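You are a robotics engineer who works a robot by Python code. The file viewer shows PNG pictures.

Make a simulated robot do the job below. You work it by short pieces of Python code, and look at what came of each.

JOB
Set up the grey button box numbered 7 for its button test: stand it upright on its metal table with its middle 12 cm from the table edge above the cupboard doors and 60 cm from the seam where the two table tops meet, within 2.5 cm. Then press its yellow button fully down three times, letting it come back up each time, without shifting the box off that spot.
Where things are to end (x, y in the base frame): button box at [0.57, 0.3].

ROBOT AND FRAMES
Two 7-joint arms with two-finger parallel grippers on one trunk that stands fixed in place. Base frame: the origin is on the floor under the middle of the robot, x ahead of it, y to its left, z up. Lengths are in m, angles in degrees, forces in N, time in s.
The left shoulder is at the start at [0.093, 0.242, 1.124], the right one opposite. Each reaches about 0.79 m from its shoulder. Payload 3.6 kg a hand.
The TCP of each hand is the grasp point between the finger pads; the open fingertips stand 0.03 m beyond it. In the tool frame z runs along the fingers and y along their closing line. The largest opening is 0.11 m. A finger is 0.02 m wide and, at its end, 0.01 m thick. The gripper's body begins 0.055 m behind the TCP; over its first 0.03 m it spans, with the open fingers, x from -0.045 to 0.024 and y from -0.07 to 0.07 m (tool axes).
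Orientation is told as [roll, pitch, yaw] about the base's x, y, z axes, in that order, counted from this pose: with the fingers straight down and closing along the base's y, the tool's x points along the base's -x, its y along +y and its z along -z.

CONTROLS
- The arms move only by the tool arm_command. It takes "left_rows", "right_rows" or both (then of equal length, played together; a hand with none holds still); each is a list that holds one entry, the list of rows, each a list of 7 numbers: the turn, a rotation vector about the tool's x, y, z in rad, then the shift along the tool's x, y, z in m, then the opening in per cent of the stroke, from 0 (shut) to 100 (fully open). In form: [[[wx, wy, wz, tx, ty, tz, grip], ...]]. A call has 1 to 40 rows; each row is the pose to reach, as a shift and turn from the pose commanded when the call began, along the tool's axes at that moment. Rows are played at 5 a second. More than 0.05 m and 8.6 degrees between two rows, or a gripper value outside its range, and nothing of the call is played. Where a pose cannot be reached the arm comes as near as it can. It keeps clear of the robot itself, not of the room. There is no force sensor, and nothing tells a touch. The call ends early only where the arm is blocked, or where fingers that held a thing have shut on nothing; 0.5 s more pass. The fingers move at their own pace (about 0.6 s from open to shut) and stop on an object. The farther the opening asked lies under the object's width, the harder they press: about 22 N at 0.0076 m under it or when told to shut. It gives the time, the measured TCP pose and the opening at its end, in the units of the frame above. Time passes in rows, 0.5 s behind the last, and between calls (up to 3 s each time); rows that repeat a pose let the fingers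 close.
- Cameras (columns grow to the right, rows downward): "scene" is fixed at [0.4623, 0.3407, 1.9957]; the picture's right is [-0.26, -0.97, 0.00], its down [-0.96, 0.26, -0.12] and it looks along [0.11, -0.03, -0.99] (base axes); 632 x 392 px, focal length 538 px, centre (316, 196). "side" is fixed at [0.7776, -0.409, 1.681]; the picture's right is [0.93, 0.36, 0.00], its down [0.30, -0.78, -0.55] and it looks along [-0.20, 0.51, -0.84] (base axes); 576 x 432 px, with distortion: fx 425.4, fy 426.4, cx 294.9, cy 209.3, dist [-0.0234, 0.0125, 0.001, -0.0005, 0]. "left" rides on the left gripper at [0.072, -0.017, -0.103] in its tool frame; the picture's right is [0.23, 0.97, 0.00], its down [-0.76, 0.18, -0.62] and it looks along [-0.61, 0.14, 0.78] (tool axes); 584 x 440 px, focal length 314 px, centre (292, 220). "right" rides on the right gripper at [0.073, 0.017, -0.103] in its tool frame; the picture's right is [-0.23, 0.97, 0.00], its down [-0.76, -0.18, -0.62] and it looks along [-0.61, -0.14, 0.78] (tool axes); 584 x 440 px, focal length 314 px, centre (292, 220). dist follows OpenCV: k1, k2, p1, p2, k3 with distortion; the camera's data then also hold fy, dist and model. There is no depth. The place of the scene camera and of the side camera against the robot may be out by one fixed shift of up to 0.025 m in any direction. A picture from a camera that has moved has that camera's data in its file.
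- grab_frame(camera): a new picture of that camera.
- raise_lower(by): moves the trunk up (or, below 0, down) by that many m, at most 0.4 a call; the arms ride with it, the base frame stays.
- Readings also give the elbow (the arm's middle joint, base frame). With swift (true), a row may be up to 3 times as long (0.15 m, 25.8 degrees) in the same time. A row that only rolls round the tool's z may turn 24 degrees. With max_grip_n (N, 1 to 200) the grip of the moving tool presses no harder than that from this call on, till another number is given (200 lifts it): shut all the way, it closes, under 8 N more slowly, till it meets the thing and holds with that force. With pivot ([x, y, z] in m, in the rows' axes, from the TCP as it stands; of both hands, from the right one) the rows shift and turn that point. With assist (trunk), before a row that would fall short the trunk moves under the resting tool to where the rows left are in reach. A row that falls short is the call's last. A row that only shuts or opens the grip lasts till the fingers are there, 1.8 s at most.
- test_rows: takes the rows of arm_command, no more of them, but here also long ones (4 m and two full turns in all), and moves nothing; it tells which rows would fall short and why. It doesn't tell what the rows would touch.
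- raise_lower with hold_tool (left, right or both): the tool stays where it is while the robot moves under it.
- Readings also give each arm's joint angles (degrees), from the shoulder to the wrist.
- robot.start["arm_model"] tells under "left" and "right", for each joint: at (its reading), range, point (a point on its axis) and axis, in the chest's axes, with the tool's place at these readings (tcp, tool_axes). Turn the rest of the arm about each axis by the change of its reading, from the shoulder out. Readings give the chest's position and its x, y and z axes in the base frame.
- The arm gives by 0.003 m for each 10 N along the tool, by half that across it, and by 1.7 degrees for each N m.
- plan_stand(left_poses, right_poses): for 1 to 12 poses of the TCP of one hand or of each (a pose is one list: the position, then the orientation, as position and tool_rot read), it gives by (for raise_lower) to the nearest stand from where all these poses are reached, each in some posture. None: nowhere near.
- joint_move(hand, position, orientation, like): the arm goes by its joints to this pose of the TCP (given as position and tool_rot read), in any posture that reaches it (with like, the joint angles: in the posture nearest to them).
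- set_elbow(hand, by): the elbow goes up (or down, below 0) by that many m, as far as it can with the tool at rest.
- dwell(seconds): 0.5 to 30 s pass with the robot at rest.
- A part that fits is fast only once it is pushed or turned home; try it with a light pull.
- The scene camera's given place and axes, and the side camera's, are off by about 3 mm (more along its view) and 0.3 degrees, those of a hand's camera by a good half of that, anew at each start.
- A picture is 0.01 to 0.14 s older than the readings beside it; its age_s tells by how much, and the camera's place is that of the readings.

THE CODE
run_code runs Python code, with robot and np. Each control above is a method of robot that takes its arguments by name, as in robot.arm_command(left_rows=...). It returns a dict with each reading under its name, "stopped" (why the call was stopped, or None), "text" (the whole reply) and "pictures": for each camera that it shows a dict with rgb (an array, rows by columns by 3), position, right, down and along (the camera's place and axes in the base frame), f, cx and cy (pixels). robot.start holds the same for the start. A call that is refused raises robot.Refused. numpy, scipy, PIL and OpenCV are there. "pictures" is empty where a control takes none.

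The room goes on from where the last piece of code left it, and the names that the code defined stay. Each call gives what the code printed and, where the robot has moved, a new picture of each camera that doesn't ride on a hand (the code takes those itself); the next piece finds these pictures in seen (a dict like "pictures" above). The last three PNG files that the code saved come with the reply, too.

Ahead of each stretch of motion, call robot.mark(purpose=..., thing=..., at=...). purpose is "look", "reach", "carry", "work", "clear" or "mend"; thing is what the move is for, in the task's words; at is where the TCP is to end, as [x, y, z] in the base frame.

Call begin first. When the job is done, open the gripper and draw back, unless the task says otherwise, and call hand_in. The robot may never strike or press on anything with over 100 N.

Request:
begin()

```text
The code runs in /workdir/runs/start0.
clock: 0.0
left_position: [0.4067, 0.3089, 1.119]
left_tool_rot: [-0.1, 0.0, -0.1]
left_width: 0.1101
left_joint angles: [147.9, 64.1, -108.5, 115.7, 163.9, -128.7, 97.7]
left_elbow: [0.2122, 0.5098, 1.2323]
right_position: [0.4111, 0.0014, 1.075]
right_tool_rot: [0.0, 0.1, 0.1]
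right_width: 0.1102
right_joint angles: [125.8, 13.4, -90.1, 101.8, -101.7, 110.3, -127.3]
right_elbow: [0.3772, -0.2845, 1.2516]
trunk travel left (down, up): [-0.241, 0.522]
chest position: [0.0743, 0.0002, 1.128]
chest axes: [[0.9787, 0.0, -0.2055], [0.0, 1.0, -0.0002], [0.2055, 0.0002, 0.9787]]
at 0 s; pictures: scene, side
```

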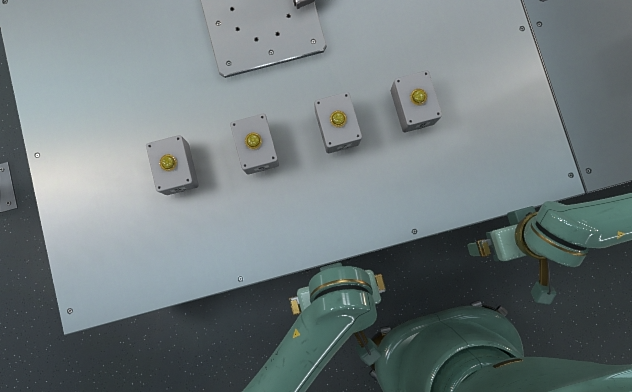

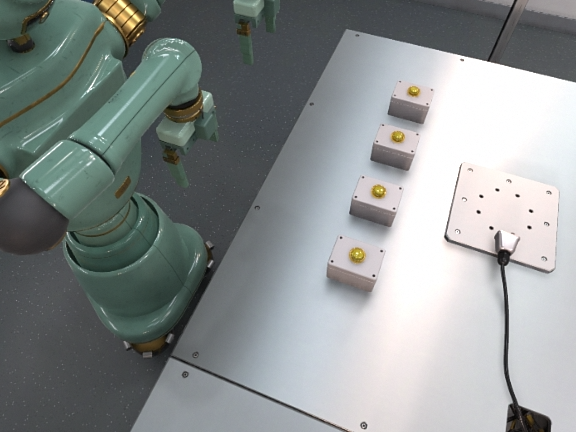

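```python
from PIL import Image
import cv2
print(robot.start.keys())
print(robot.start['text'])
P={}
for c in ['scene','side','left','right']:
    r=robot.grab_frame(camera=c)
    p=r['pictures'][c]; P[c]=p
    print(c,{k:v for k,v in p.items() if k!='rgb'})
def save(p,name,crop=None,s=2):
    im=Image.fromarray(p['rgb'] if isinstance(p,dict) else p)
    if crop: im=im.crop(crop)
    im=im.resize((int(im.width*s),int(im.height*s)),Image.LANCZOS); im.save(name)
save(P['scene'],'a.png',(120,50,470,220),4)
save(P['left'],'b.png')
save(P['right'],'c.png')
print(robot.start['arm_model'])
```

```text
dict_keys(['stopped', 'text', 'clock', 'left_position', 'left_tool_rot', 'left_width', 'left_joint angles', 'left_elbow', 'right_position', 'right_tool_rot', 'right_width', 'right_joint angles', 'right_elbow', 'trunk travel left (down, up)', 'chest position', 'chest axes', 'pictures', 'arm_model'])
clock: 0.0
left_position: [0.4067, 0.3089, 1.119]
left_tool_rot: [-0.1, 0.0, -0.1]
left_width: 0.1101
left_joint angles: [147.9, 64.1, -108.5, 115.7, 163.9, -128.7, 97.7]
left_elbow: [0.2122, 0.5098, 1.2323]
right_position: [0.4111, 0.0014, 1.075]
right_tool_rot: [0.0, 0.1, 0.1]
right_width: 0.1102
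right_joint angles: [125.8, 13.4, -90.1, 101.8, -101.7, 110.3, -127.3]
right_elbow: [0.3772, -0.2845, 1.2516]
trunk travel left (down, up): [-0.241, 0.522]
chest position: [0.0743, 0.0002, 1.128]
chest axes: [[0.9787, 0.0, -0.2055], [0.0, 1.0, -0.0002], [0.2055, 0.0002, 0.9787]]
scene {'position': array([0.4623, 0.3407, 1.9957]), 'right': array([-0.2613, -0.9652,  0.    ]), 'down': array([-0.9585,  0.2595, -0.1183]), 'along': array([ 0.1141, -0.0309, -0.993 ]), 'f': 538.5, 'cx': 316.0, 'cy': 196.0, 'age_s': 0.054}
side {'position': array([ 0.7776, -0.409 ,  1.681 ]), 'right': array([0.933 , 0.3599, 0.    ]), 'down': array([ 0.3007, -0.7796, -0.5494]), 'along': array([-0.1977,  0.5126, -0.8355]), 'f': 425.4, 'cx': 294.9, 'cy': 209.3, 'fy': 426.4, 'dist': array([-0.0234,  0.0125,  0.001 , -0.0005,  0.    ]), 'model': 'radial', 'age_s': 0.03}
left {'position': array([0.3342, 0.2901, 1.2228]), 'right': array([-2.271e-01,  9.739e-01, -5.000e-04]), 'down': array([0.7614, 0.1779, 0.6234]), 'along': array([ 0.6072,  0.1412, -0.7819]), 'f': 314.1, 'cx': 292.0, 'cy': 220.0, 'age_s': 0.052}
right {'position': array([0.3399, 0.0188, 1.1796]), 'right': array([ 0.2277,  0.9738, -0.0016]), 'down': array([ 0.7624, -0.1773,  0.6223]), 'along': array([ 0.6057, -0.1429, -0.7827]), 'f': 314.1, 'cx': 292.0, 'cy': 220.0, 'age_s': 0.054}
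{'left': {'at': [147.88, 64.13, -108.5, 115.71, 163.86, -128.69, 97.65], 'range': [[-66.0, 170.0], [-23.0, 147.0], [-147.0, 147.0], [2.0, 144.0], [-164.0, 164.0], [-164.0, 164.0], [-172.0, 172.0]], 'point': [[0.0193, 0.1735, 0.0002], [0.0193, 0.2415, 0.0002], [0.041, 0.3258, 0.0348], [0.1127, 0.5102, 0.1318], [0.1786, 0.4582, 0.1797], [0.2863, 0.3088, 0.2461], [0.2976, 0.3088, 0.1923]], 'axis': [[0.0, -1.0, -0.0002], [-0.8473, -0.0001, 0.5312], [-0.2318, -0.8997, -0.3698], [0.6519, 0.1386, -0.7456], [-0.55, 0.7632, -0.3391], [-0.943, 0.1146, 0.3125], [-0.2062, -0.0003, 0.9785]], 'slides': [False, False, False, False, False, False, False], 'tcp': [0.3255, 0.3088, 0.0602], 'tool_axes': [[-0.9785, -0.0007, -0.2062], [-0.0007, 1.0, 0.0001], [0.2062, 0.0003, -0.9785]]}, 'right': {'at': [125.85, 13.43, -90.12, 101.81, -101.67, 110.3, -127.25], 'range': [[-66.0, 170.0], [-23.0, 147.0], [-147.0, 147.0], [2.0, 144.0], [-164.0, 164.0], [-164.0, 164.0], [-172.0, 172.0]], 'point': [[0.0193, -0.1739, 0.0001], [0.0193, -0.2419, 0.0001], [0.0931, -0.2636, 0.0535], [0.2707, -0.286, 0.1819], [0.2966, -0.1947, 0.2004], [0.3013, 0.001, 0.2033], [0.3126, 0.001, 0.1495]], 'axis': [[0.0, -1.0, -0.0002], [0.5861, 0.0001, -0.8102], [0.7881, -0.2324, 0.57], [-0.5857, 0.0019, 0.8105], [0.0242, 0.9996, 0.0151], [-0.5723, 0.5237, -0.631], [0.205, -0.0001, -0.9788]], 'slides': [False, False, False, False, False, False, False], 'tcp': [0.3403, 0.001, 0.0174], 'tool_axes': [[-0.9788, -0.0005, -0.205], [-0.0005, 1.0, -0.0002], [0.205, -0.0001, -0.9788]]}}
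at 0 s; pictures: a.png, b.png, c.png
```

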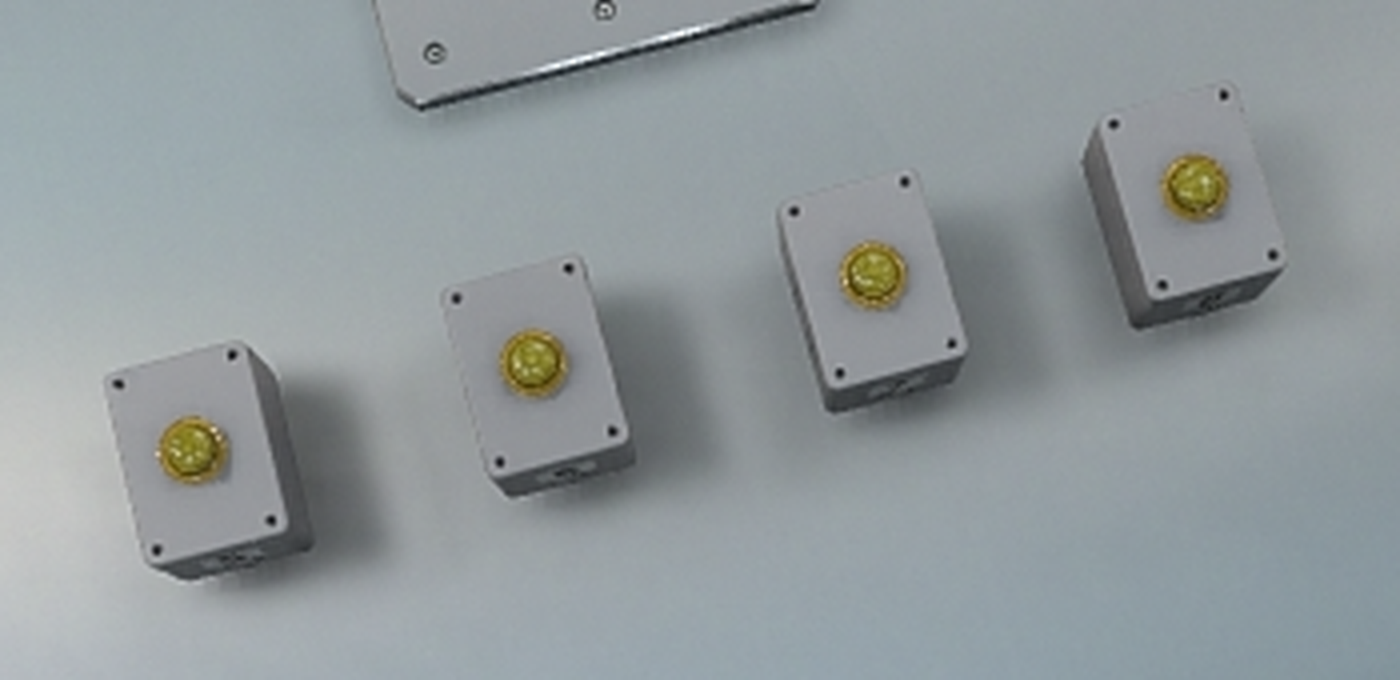

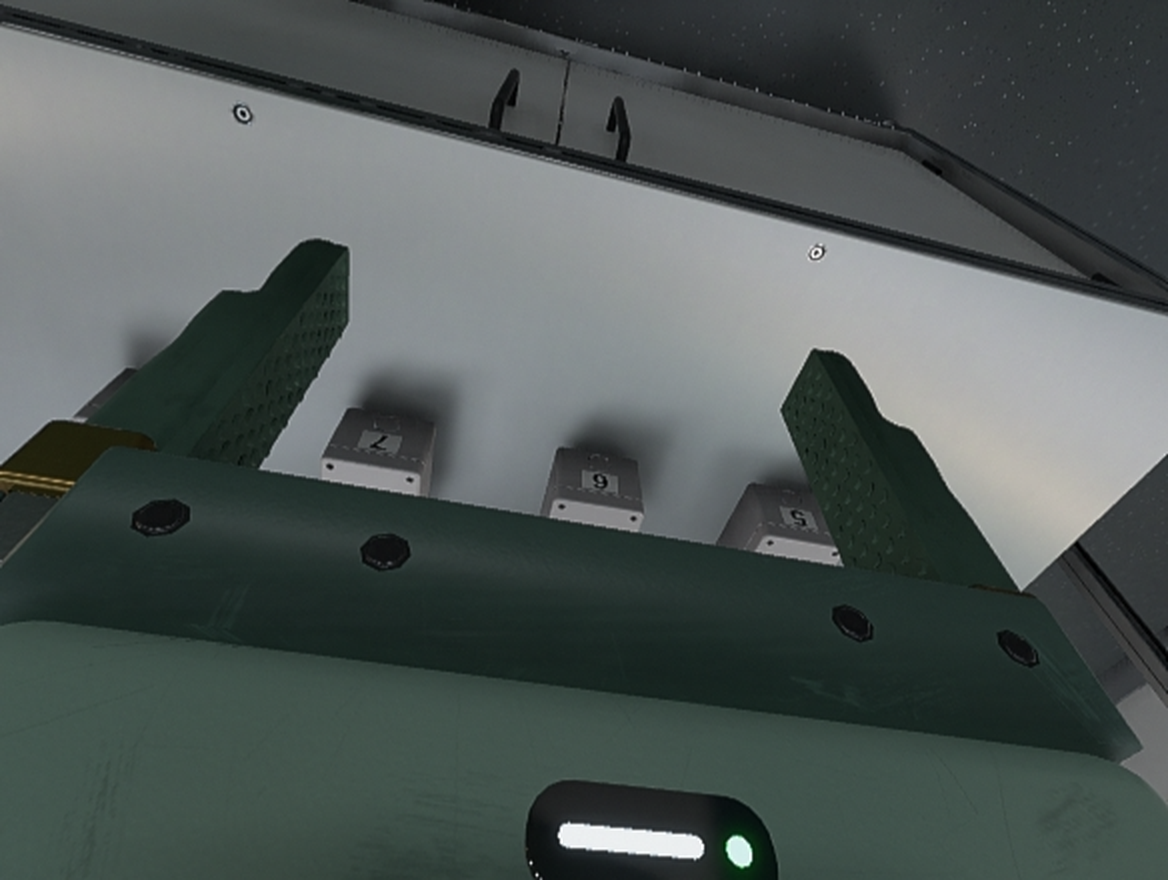

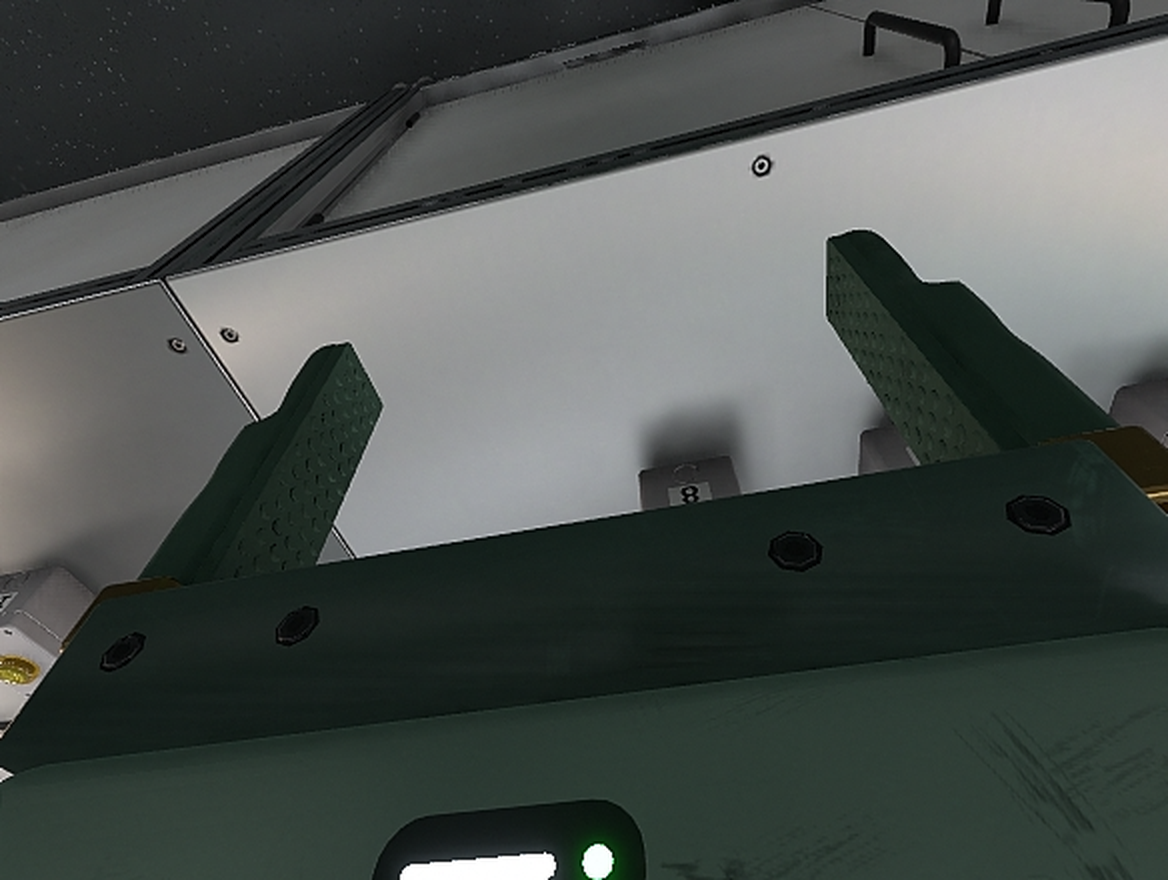

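```python
im=Image.fromarray(P['left']['rgb']).crop((140,180,440,300)).rotate(180).resize((1500,600),Image.LANCZOS); im.save('a.png')
save(P['scene'],'b.png',(300,80,380,165),12)
save(P['side'],'c.png',(335,160,420,240),12)
```

```text
at 0 s; pictures: a.png, b.png, c.png
```

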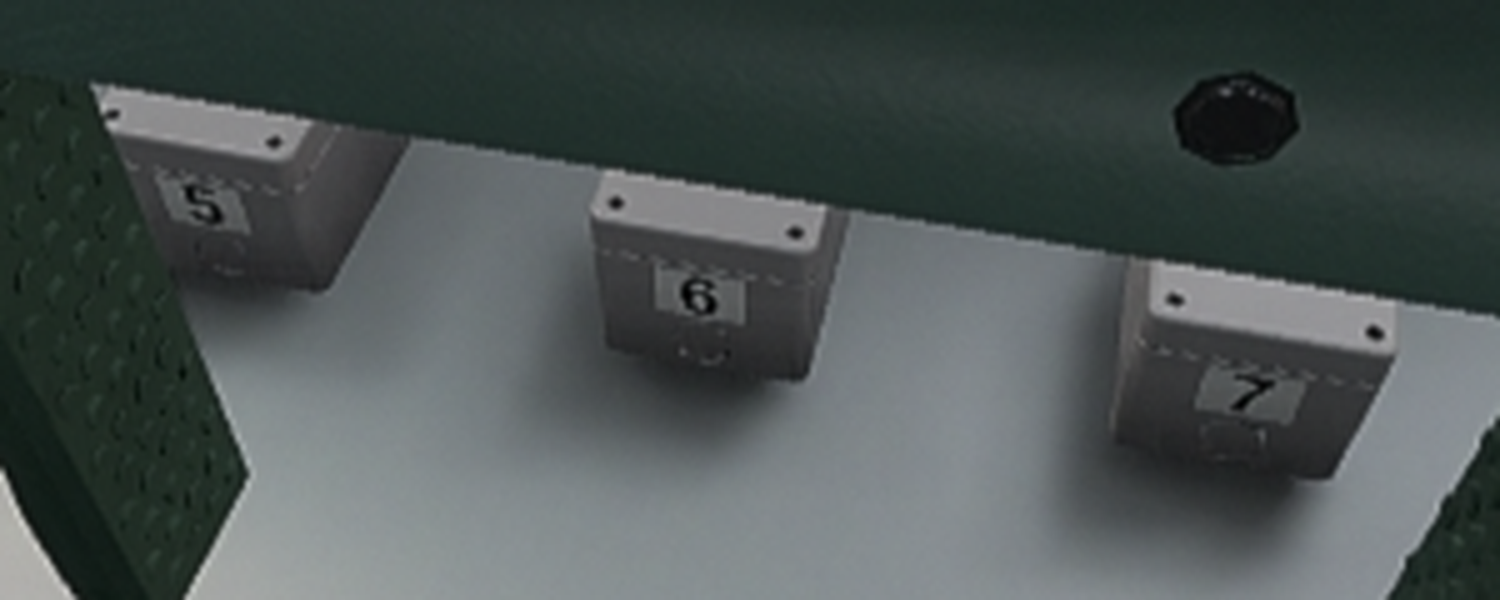

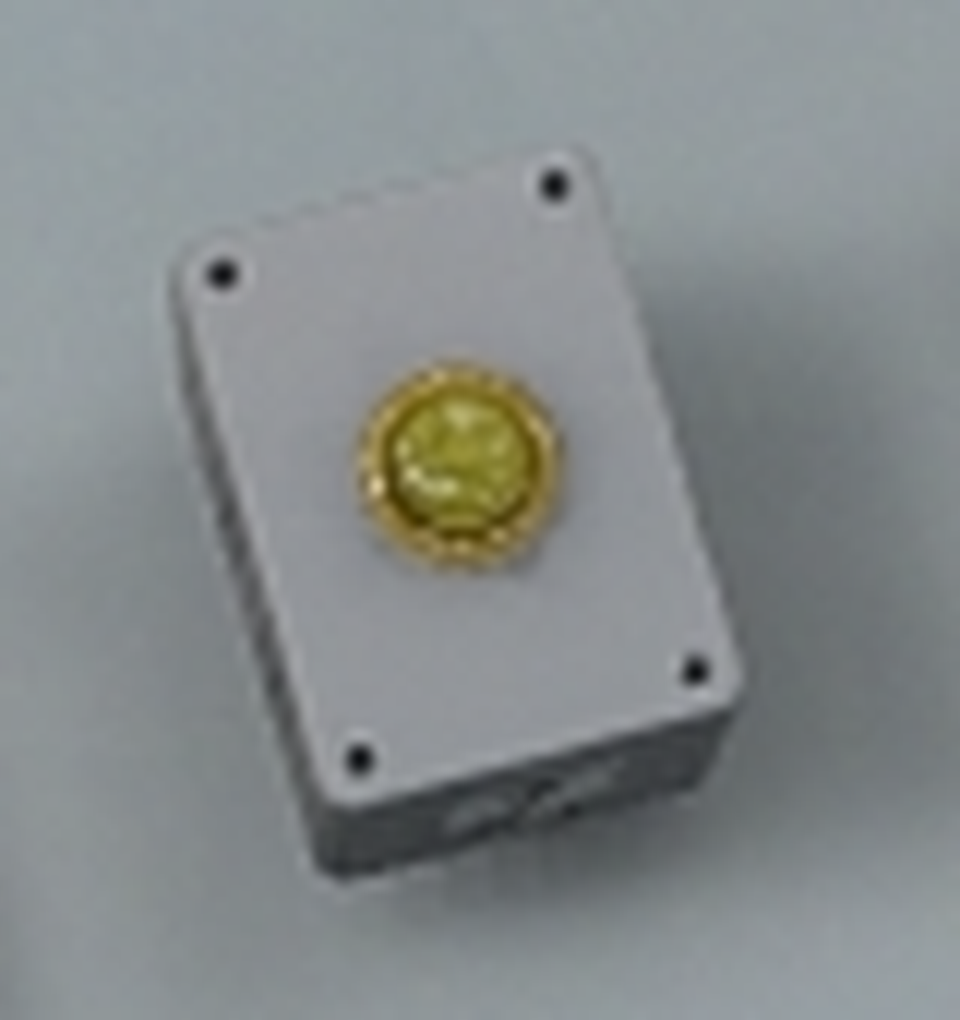

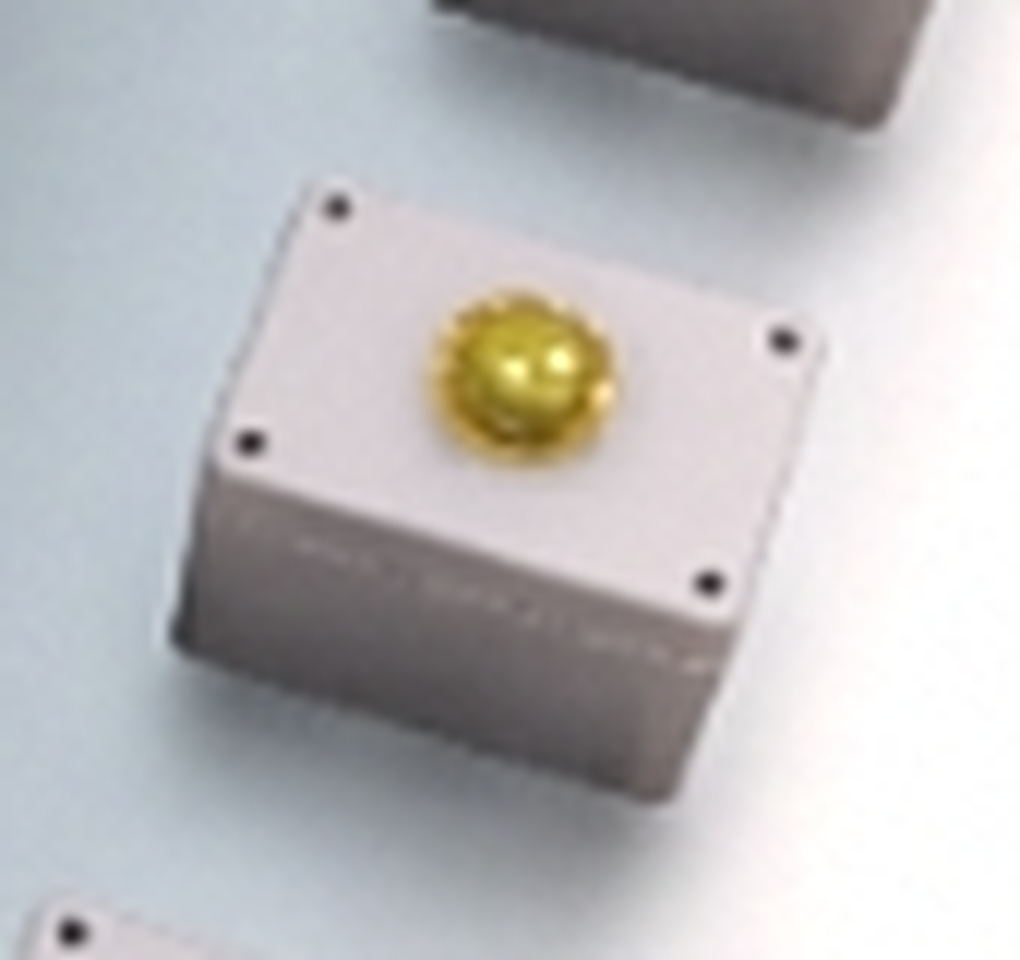

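```python
from scipy.optimize import least_squares
from scipy.spatial.transform import Rotation as Rot
def proj(p,X,sh=np.zeros(3),rv=None):
    X=np.atleast_2d(X)-(p['position']+sh)
    M=np.array([p['right'],p['down'],p['along']])
    c=X@M.T
    if rv is not None: c=Rot.from_rotvec(rv).apply(c)
    x=c[:,0]/c[:,2];y=c[:,1]/c[:,2]
    if 'dist' in p:
        k1,k2,p1,p2,k3=p['dist'];r2=x*x+y*y;k=1+k1*r2+k2*r2**2+k3*r2**3
        x,y=x*k+2*p1*x*y+p2*(r2+2*x*x),y*k+p1*(r2+2*y*y)+2*p2*x*y
    return np.c_[p['f']*x+p['cx'],p.get('fy',p['f'])*y+p['cy']]
def ray(p,uv,rv=None):
    if 'dist' in p:
        K=np.array([[p['f'],0,p['cx']],[0,p['fy'],p['cy']],[0,0,1]])
        x,y=cv2.undistortPoints(np.array([[uv]],float),K,np.array(p['dist']))[0,0]
    else: x,y=(uv[0]-p['cx'])/p['f'],(uv[1]-p['cy'])/p['f']
    c=np.array([x,y,1.])
    if rv is not None: c=Rot.from_rotvec(rv).inv().apply(c)
    d=c[0]*p['right']+c[1]*p['down']+c[2]*p['along'];return d/np.linalg.norm(d)
def onz(p,uv,z,sh=np.zeros(3),rv=None):
    d=ray(p,uv,rv);o=p['position']+sh;return o+d*(z-o[2])/d[2]
def dark(p,uv,r=2.5):
    g=p['rgb'].astype(float).mean(2)
    u,v=uv
    for _ in range(4):
        R=int(r+2);x0,y0=int(u)-R,int(v)-R
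        w=g[y0:y0+2*R+1,x0:x0+2*R+1]
        yy,xx=np.mgrid[y0:y0+2*R+1,x0:x0+2*R+1]+.5
        m=((xx-u)**2+(yy-v)**2<=r*r)
        bg=np.percentile(w[m],75);k=np.clip(bg-w-5,0,None)*m
        u,v=(k*xx).sum()/k.sum(),(k*yy).sum()/k.sum()
    return np.array([u,v])
obs={
 't1':{'scene':(70,311),'side':(357,35)},
 't2':{'scene':(241,279),'side':(311,104),'left':(408,126)},
 't3':{'scene':(414.5,231.5),'side':(257,208),'left':(121.5,57),'right':(381,83)},
 't4':{'scene':(571,175),'side':(195,355),'right':(115,167.5)},
 't5':{'scene':(589,171),'side':(185,374),'right':(89,172.5)},
 'b7nl':{'scene':(300+359/12,80+759/12),'side':(335+337/12,160+207/12),'left':(440-1175/5,300-300/5)},
 'b7nr':{'scene':(300+695/12,80+670/12),'side':(335+250/12,160+441/12),'left':(440-1375/5,300-332/5)},
 'b7fl':{'scene':(300+223/12,80+273/12),'side':(335+784/12,160+341/12)},
 'b7fr':{'scene':(300+554/12,80+185/12),'side':(335+709/12,160+582/12)},
 'b6nl':{'scene':(120+499/4,50+462/4),'left':(440-616/5,300-203/5),'side':(380,126)},
 'b6nr':{'scene':(120+612/4,50+431/4),'left':(440-796/5,300-233/5),'side':(375,142)},
 'b5nr':{'scene':(120+271/4,50+520/4),'left':(440-274/5,300-142/5)},
}
tiles=[]
for k,o in obs.items():
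    for c in o:
        u=dark(P[c],o[c],2.5 if k[0]=='b' else (6 if c in('left','right') else 4))
        print(k,c,np.round(o[c],1),u.round(2)); o[c]=u
        x0,y0=int(u[0])-8,int(u[1])-8
        t=cv2.resize(P[c]['rgb'][y0:y0+16,x0:x0+16],(160,160),interpolation=cv2.INTER_CUBIC)
        cv2.circle(t,(int((u[0]-x0)*10),int((u[1]-y0)*10)),2,(255,0,0),-1);cv2.putText(t,k+c,(2,12),0,.45,(0,0,255));tiles.append(t)
while len(tiles)%8: tiles.append(tiles[0]*0)
Image.fromarray(np.vstack([np.hstack(tiles[i:i+8]) for i in range(0,len(tiles),8)])).save('a.png')
def ba(obs,P):
    keys=list(obs);cams=list(P)
    def unpack(x):
        S=x[:3];C={c:(x[3+6*i:6+6*i]+(S if c in('scene','side') else 0),x[6+6*i:9+6*i]) for i,c in enumerate(cams)}
        return S,C,dict(zip(keys,x[3+6*len(cams):].reshape(-1,3)))
    def f(x):
        S,C,X=unpack(x);r=[S/0.02]
        for i,c in enumerate(cams):
            k=1 if c in('scene','side') else .6
            r+= [x[3+6*i:6+6*i]/(.003*k),x[6+6*i:9+6*i]/(np.radians(.25)*k)]
        for k in keys:
            for c,u in obs[k].items(): r.append((proj(P[c],X[k],*C[c])[0]-u)/.3)
        return np.concatenate(r)
    x0=np.r_[np.zeros(3+6*len(cams)),np.concatenate([onz(P['scene'],obs[k]['scene'],.85) for k in keys])]
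    s=least_squares(f,x0);print('cost',s.cost,len(s.fun)-len(x0));return unpack(s.x)
S,C,X=ba(obs,P)
print(S.round(4))
for c in C:print(c,C[c][0].round(4),np.degrees(C[c][1]).round(2))
for k in X:print(k,X[k].round(4))
```

```text
t1 scene [ 70 311] [ 69.8  311.08]
t1 side [357  35] [357.82  32.24]
t2 scene [241 279] [240.36 279.38]
t2 side [311 104] [311.58 104.11]
t2 left [408 126] [409.2  126.21]
t3 scene [414.5 231.5] [414.62 231.62]
t3 side [257 208] [257.19 207.3 ]
t3 left [121.5  57. ] [121.    57.09]
t3 right [381  83] [381.15  83.24]
t4 scene [571 175] [571.12 175.24]
t4 side [195 355] [195.46 354.73]
t4 right [115.  167.5] [114.56 167.94]
t5 scene [589 171] [588.87 170.85]
t5 side [185 374] [185.11 374.48]
t5 right [ 89.  172.5] [ 88.32 173.27]
b7nl scene [329.9 143.2] [330.01 143.38]
b7nl side [363.1 177.2] [363.05 177.31]
b7nl left [205. 240.] [204.98 239.99]
b7nr scene [357.9 135.8] [357.98 135.89]
b7nr side [355.8 196.8] [355.83 196.98]
b7nr left [165.  233.6] [165.01 233.33]
b7fl scene [318.6 102.8] [318.57 102.87]
b7fl side [400.3 188.4] [400.4  188.44]
b7fr scene [346.2  95.4] [346.28  95.49]
b7fr side [394.1 208.5] [394.13 208.68]
b6nl scene [244.8 165.5] [245.01 165.56]
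b6nl left [316.8 259.4] [316.8  259.36]
b6nl side [380 126] [382.72 125.07]
b6nr scene [273.  157.8] [273.21 157.85]
b6nr left [280.8 253.4] [280.87 253.37]
b6nr side [375 142] [374.84 144.7 ]
b5nr scene [187.8 180. ] [187.79 180.17]
b5nr left [385.2 271.6] [385.12 271.47]
cost 52.532525420552126 30
[-0.0007 -0.0149 -0.0071]
scene [ 0.0003 -0.0145 -0.0103] [-0.14  0.04 -0.08]
side [-0.0017 -0.0157 -0.0041] [-0.09  0.15  0.14]
left [-0.0005  0.0009  0.0013] [-0.05 -0.06  0.06]
right [ 0.0005 -0.0008 -0.0012] [-0.01  0.04 -0.1 ]
t1 [0.5006 0.8701 0.7981]
t2 [0.4688 0.4992 0.7788]
t3 [0.4687 0.0976 0.7795]
t4 [ 0.4985 -0.2823  0.7778]
t5 [ 0.4976 -0.3245  0.7777]
b7nl [0.6983 0.2322 0.8475]
b7nr [0.6986 0.1695 0.8472]
b7fl [0.7918 0.2322 0.849 ]
b7fr [0.7919 0.1697 0.8488]
b6nl [0.6989 0.4203 0.8486]
b6nr [0.7002 0.357  0.8441]
b5nr [0.7015 0.5463 0.8466]
at 0 s; pictures: a.png
```

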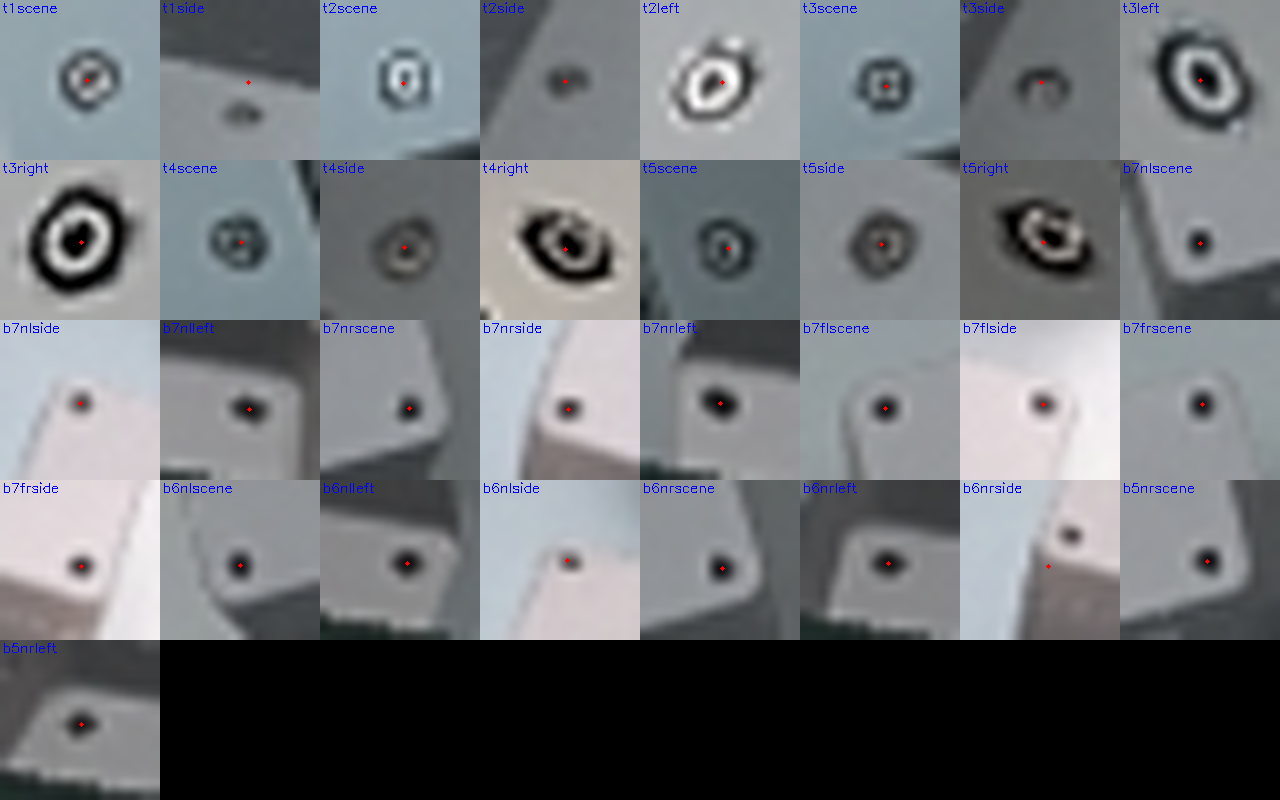

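```python
obs['t1']['side']=np.array([357.2,35.4]);obs['b6nr']['side']=dark(P['side'],(377.1,141.5))
obs['t2']['left']=np.array([408.4,126.4]);obs['t3']['side']=np.array([257.4,207.9]);obs['t5']['right']=np.array([88.9,172.7]);obs['t4']['right']=np.array([114.9,167.6])
obs['t2']['scene']=np.array([240.5,279.1])
S,C,X=ba(obs,P)
print(S.round(4))
for c in C:print(c,C[c][0].round(4),np.degrees(C[c][1]).round(2))
for k in X:print(k,X[k].round(4))
def tri(lst):
    A=np.zeros((3,3));b=np.zeros(3)
    for p,uv,c in lst:
        d=ray(p,uv,c[1]);o=p['position']+c[0];M=np.eye(3)-np.outer(d,d);A+=M;b+=M@o
    return np.linalg.solve(A,b)
zt=.778
print('corner',onz(P['scene'],(64.5,334.5),zt,*C['scene']),onz(P['scene'],(585,193),zt,*C['scene']),onz(P['side'],(170,357),zt,*C['side']),onz(P['side'],(355,431),zt,*C['side']),onz(P['right'],(82,139.5),zt,*C['right']))
print('btn',tri([(P['scene'],(300+462/12,80+460/12),C['scene']),(P['side'],(335+525/12,160+362/12),C['side'])]))
for uv in [(175,245),(585,138),(748,700),(325,815)]: print(onz(P['scene'],(300+uv[0]/12,80+uv[1]/12),.848,*C['scene']))
for uv in [(168,650),(675,810)]: print(onz(P['side'],(335+uv[0]/12,160+uv[1]/12),zt,*C['side']))
save(P['scene'],'a.png',None,2.5);save(P['side'],'b.png',None,2.5)
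```

```text
cost 3.8106127920429196 30
[-0.0008 -0.0127 -0.0103]
scene [ 0.0003 -0.0126 -0.0125] [-0.17 -0.03 -0.09]
side [-0.002  -0.0131 -0.0083] [-0.1   0.2  -0.05]
left [-0.0006  0.0011  0.0011] [ 0.01 -0.08 -0.  ]
right [ 0.0006 -0.001  -0.001 ] [ 0.02  0.02 -0.  ]
t1 [0.501  0.8778 0.7782]
t2 [0.4698 0.4987 0.7784]
t3 [0.4693 0.0976 0.7779]
t4 [ 0.4982 -0.2806  0.7798]
t5 [ 0.4973 -0.3226  0.7794]
b7nl [0.6984 0.2323 0.8471]
b7nr [0.6985 0.1697 0.8469]
b7fl [0.7915 0.2323 0.847 ]
b7fr [0.7915 0.1698 0.8471]
b6nl [0.6991 0.4203 0.8482]
b6nr [0.6997 0.358  0.8474]
b5nr [0.7009 0.5459 0.8481]
corner [0.4545644  0.89949076 0.778     ] [ 0.45144671 -0.29846789  0.778     ] [ 0.45090201 -0.30343028  0.778     ] [ 0.84541582 -0.29671582  0.778     ] [ 0.45041145 -0.30104696  0.778     ]
btn [0.74447424 0.20093719 0.85701635]
[0.79863065 0.23928394 0.848     ]
[0.79837935 0.16233109 0.848     ]
[0.69056017 0.16220228 0.848     ]
[0.69023694 0.24096092 0.848     ]
[0.69127713 0.16270683 0.778     ]
[0.79951802 0.16280586 0.778     ]
at 0 s; pictures: a.png, b.png
```

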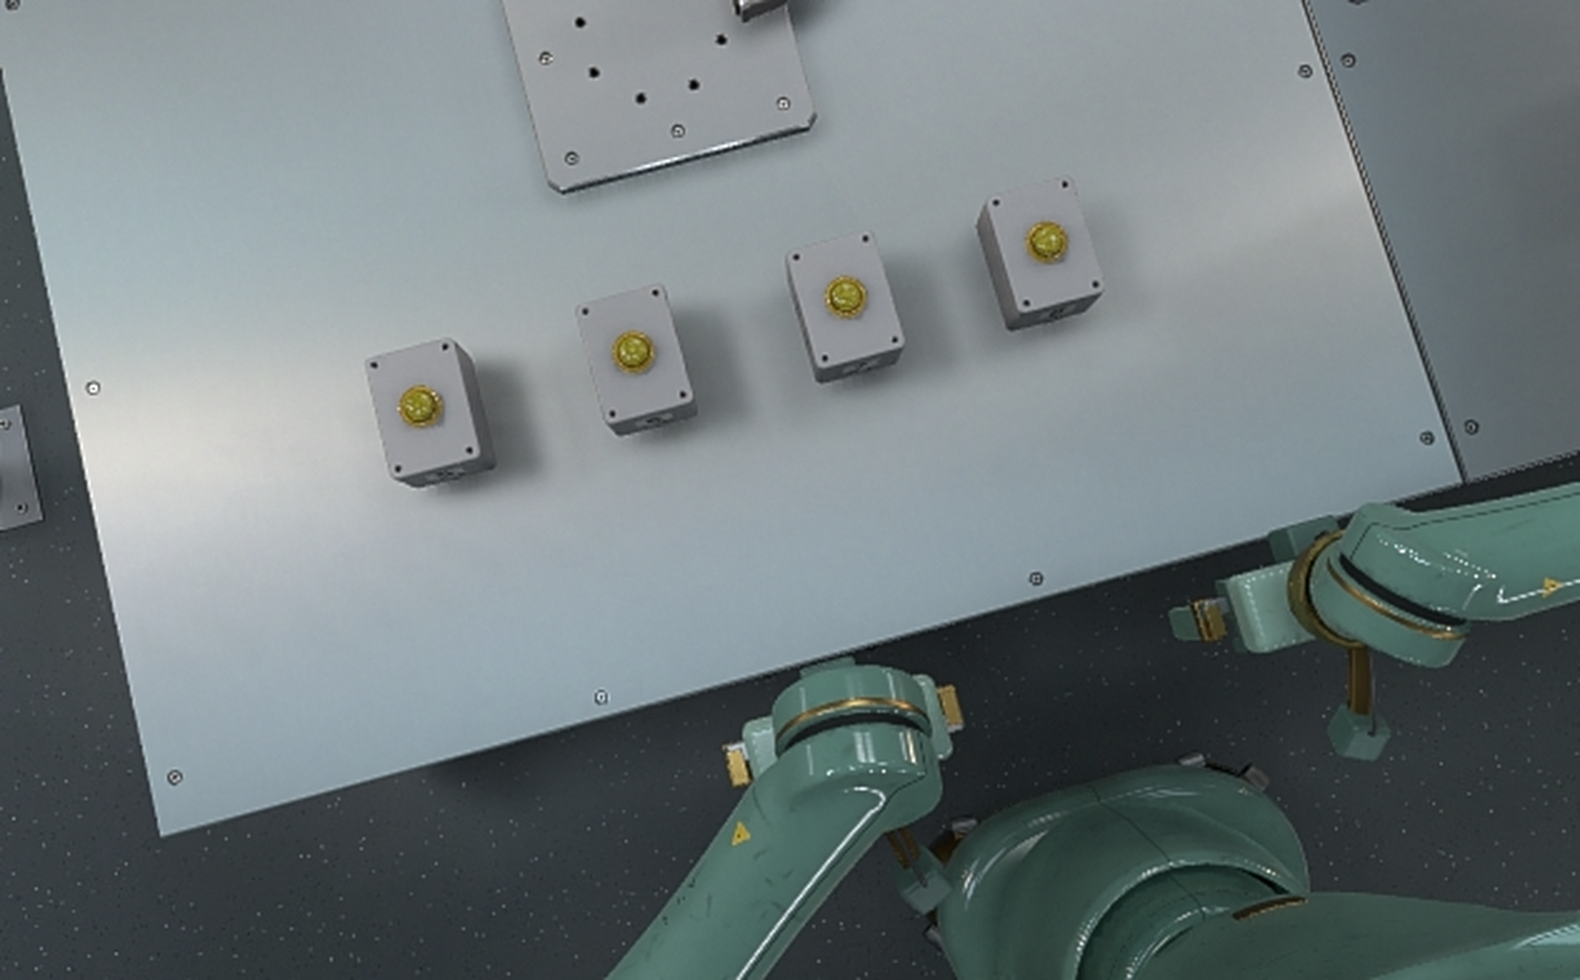

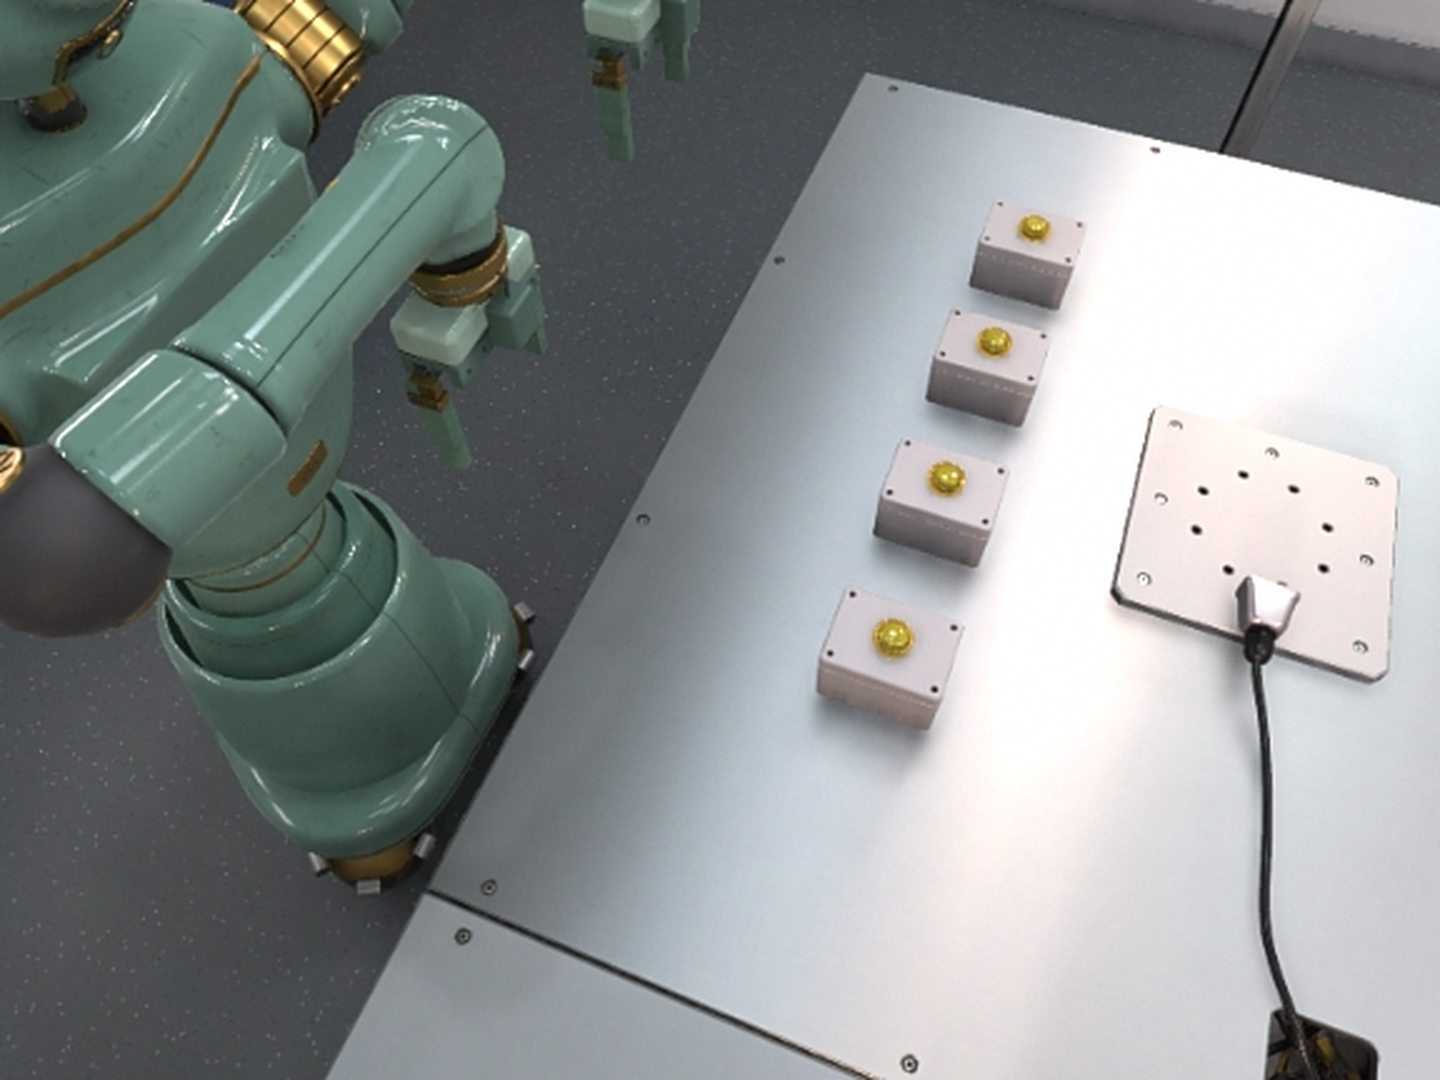

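```python
R0=np.diag([-1.,1,-1])
def Rm(rpy): return Rot.from_euler('xyz',rpy,degrees=True).as_matrix()@R0
cur={'p':np.array(robot.start['left_position']),'R':Rm(robot.start['left_tool_rot'])}
def rows_of(poses,c=None):
    c=c or cur;out=[]
    for p,R,g in poses:
        out.append([*map(float,Rot.from_matrix(c['R'].T@R).as_rotvec()),*map(float,c['R'].T@(np.array(p)-c['p'])),float(g)])
    return [out]
for pit in [0,-10,-20,-30]:
    ps=[[.745,.201,.92,0,pit,0],[.745,.201,.825,0,pit,0],[.57,.3,.87,0,pit,0],[.57,.3,.825,0,pit,0],[.57,.3,.92,0,0,0],[.57,.3,.88,0,0,0]]
    print(pit,robot.plan_stand(left_poses=ps)['text'])
    print(robot.test_rows(left_rows=rows_of([(p[:3],Rm(p[3:]),100) for p in ps]))['text'])
```

```text
0 by: None
left hand would fall short: row 1, 2, 3 (row 1: the arm is stretched; short by 0.058 m and 0.0 degrees; another posture of the arm reaches the last pose; with assist the robot looks for a place from which the rows are in reach)
-10 by: -0.2
left hand would fall short: row 1, 2 (row 1: the arm is stretched; short by 0.02 m and 0.0 degrees; another posture of the arm reaches the last pose; with assist the robot looks for a place from which the rows are in reach)
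-20 by: -0.2
every row is in reach
-30 by: -0.2
every row is in reach
at 0 s; pictures: scene, side
```

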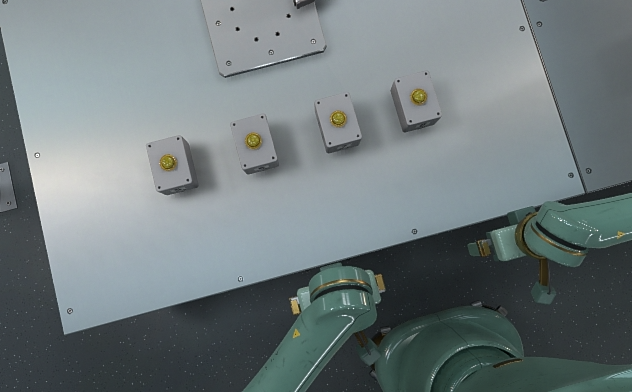

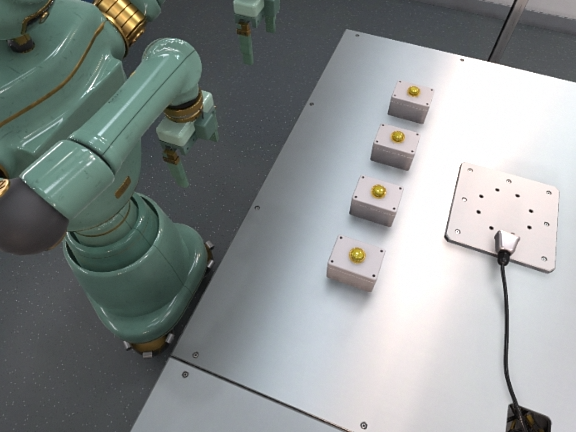

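```python
from scipy.spatial.transform import Slerp
from scipy.special import comb
def bez(pts,t):
    pts=np.array(pts,float);n=len(pts)-1
    return sum(comb(n,i)*(1-t)**(n-i)*t**i*pts[i] for i in range(n+1))
def path(ctrl,Ra,Rb,ga,gb,n):
    tt=np.linspace(0,1,400);pp=np.array([bez(ctrl,t) for t in tt]);L=np.r_[0,np.cumsum(np.linalg.norm(np.diff(pp,axis=0),axis=1))]
    sl=Slerp([0,1],Rot.from_matrix([Ra,Rb]));out=[]
    for i in range(1,n+1):
        s=.5-.5*np.cos(np.pi*i/n);t=np.interp(s*L[-1],L,tt)
        out.append((bez(ctrl,t),sl(min(1,s)).as_matrix(),ga+(gb-ga)*s))
    return out
def go(poses,**kw):
    r=robot.arm_command(left_rows=rows_of(poses),**kw)
    if r['stopped']: print('STOPPED',r['stopped'])
    cur['p']=np.array(poses[-1][0]);cur['R']=poses[-1][1]
    print('\n'.join(l for l in r['text'].split('\n') if not l.startswith('right')));return r
Rg=Rm([0,-25,0]);G=np.array([.744,.201,.826]);pre=G-Rg[:,2]*.095
ps=path([cur['p'],pre-Rg[:,2]*.12,pre],cur['R'],Rg,100,100,15)
t=robot.test_rows(left_rows=rows_of(ps+path([pre,G],Rg,Rg,100,100,5)));print(t['text'])
if 'every row' in t['text']:
    robot.mark(purpose='reach',thing='grey button box numbered 7',at=G.tolist())
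    r=go(ps)
    L1=robot.grab_frame(camera='left')['pictures']['left'];save(L1,'a.png')
```

```text
every row is in reach
clock: 4.2
left_position: [0.7033, 0.2028, 0.9122]
left_tool_rot: [0.3, -25.1, 0.0]
left_width: 0.1101
left_joint angles: [100.7, 27.8, -95.8, 67.4, 95.5, -77.0, 66.3]
left_elbow: [0.3831, 0.3609, 1.1147]
left joints allow a turn about the tool's z of: [230.0, -110.0]
trunk travel left (down, up): [-0.241, 0.522]
chest position: [0.0745, 0.0001, 1.128]
chest axes: [[0.9786, 0.0, -0.2056], [0.0, 1.0, -0.0001], [0.2056, 0.0001, 0.9786]]
at 4 s; pictures: scene, side, a.png
```

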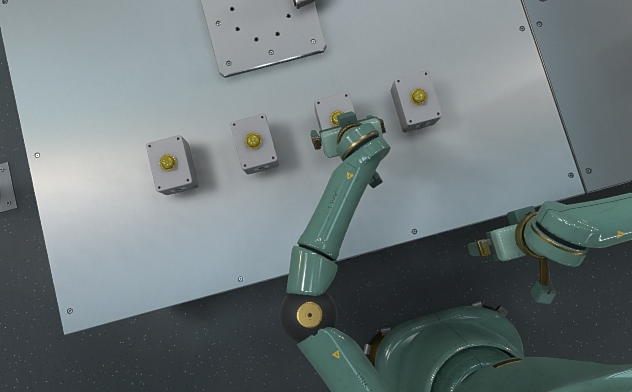

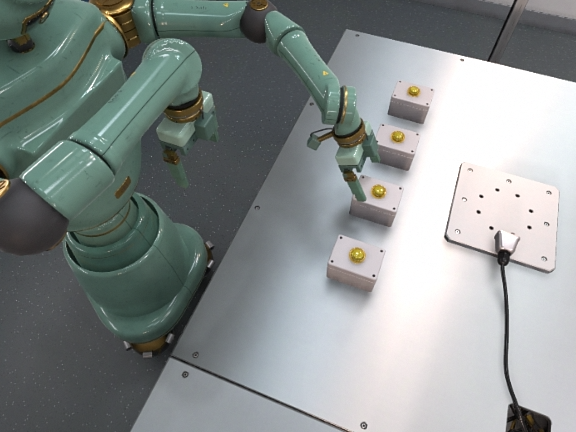

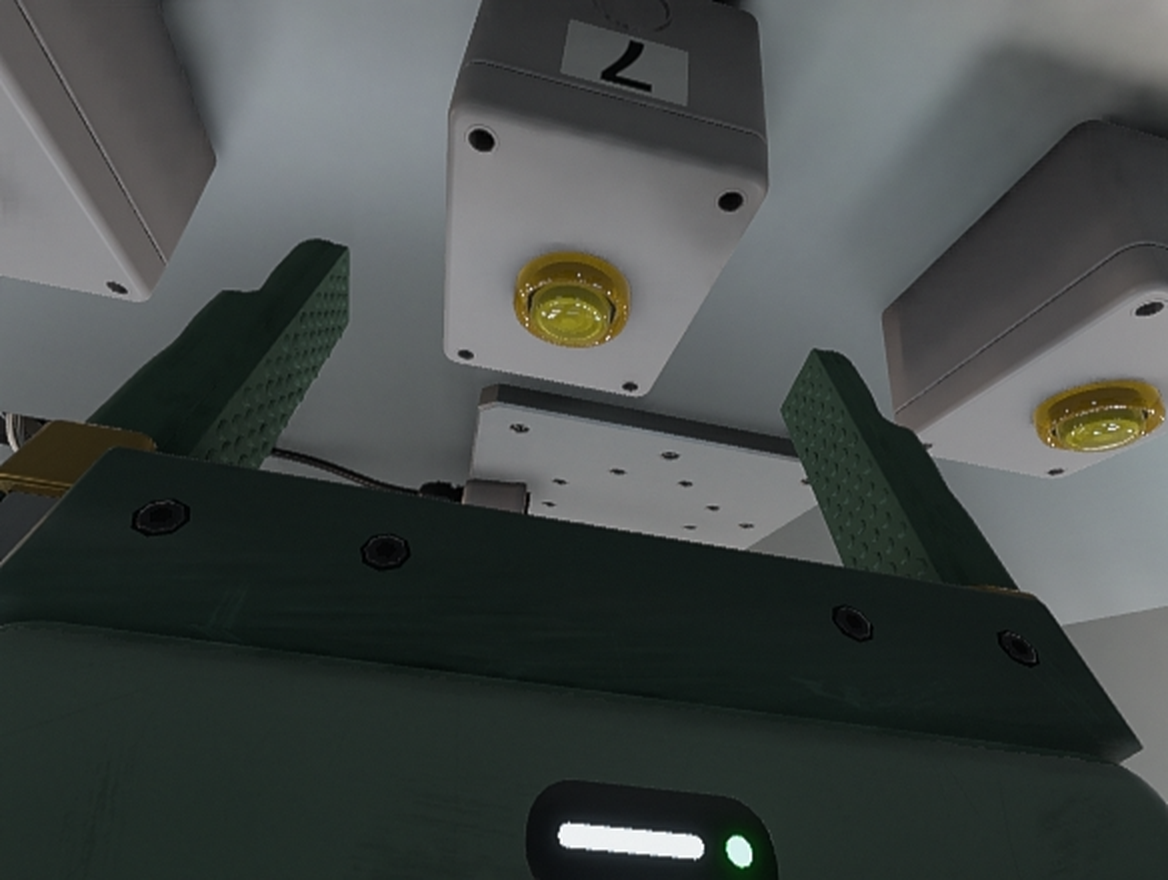

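```python
L1=robot.grab_frame(camera='left')['pictures']['left']
print({k:v for k,v in L1.items() if k!='rgb'})
sc={'b7nr':(241,69.5),'b7nl':(365,100.5),'b7fr':(232.5,177),'b7fl':(315,193)}
for k,u in sc.items():
    u=dark(L1,u,8 if k[2]=='n' else 4.5);sc[k]=u
    print(k,u.round(1),proj(L1,X[k]).round(1),onz(L1,u,.847).round(4))
save(L1,'a.png',(245,115,325,185),14)
save(L1,'b.png',(504,175,584,240),14)
```

```text
{'position': array([0.5944, 0.1831, 0.9766]), 'right': array([-0.2094,  0.9735, -0.0917]), 'down': array([0.4255, 0.1751, 0.8879]), 'along': array([ 0.8805,  0.1469, -0.4508]), 'f': 314.1, 'cx': 292.0, 'cy': 220.0, 'age_s': 0.042}
b7nr [241.1  70. ] [[243.2  64.9]] [0.7016 0.1688 0.847 ]
b7nl [365.3 100.7] [[368.   95.9]] [0.7017 0.2324 0.847 ]
b7fr [232.9 177.3] [[234.1 174.3]] [0.796 0.169 0.847]
b7fl [315.1 193.3] [[316.3 190.3]] [0.796  0.2326 0.847 ]
at 4 s; pictures: a.png, b.png
```

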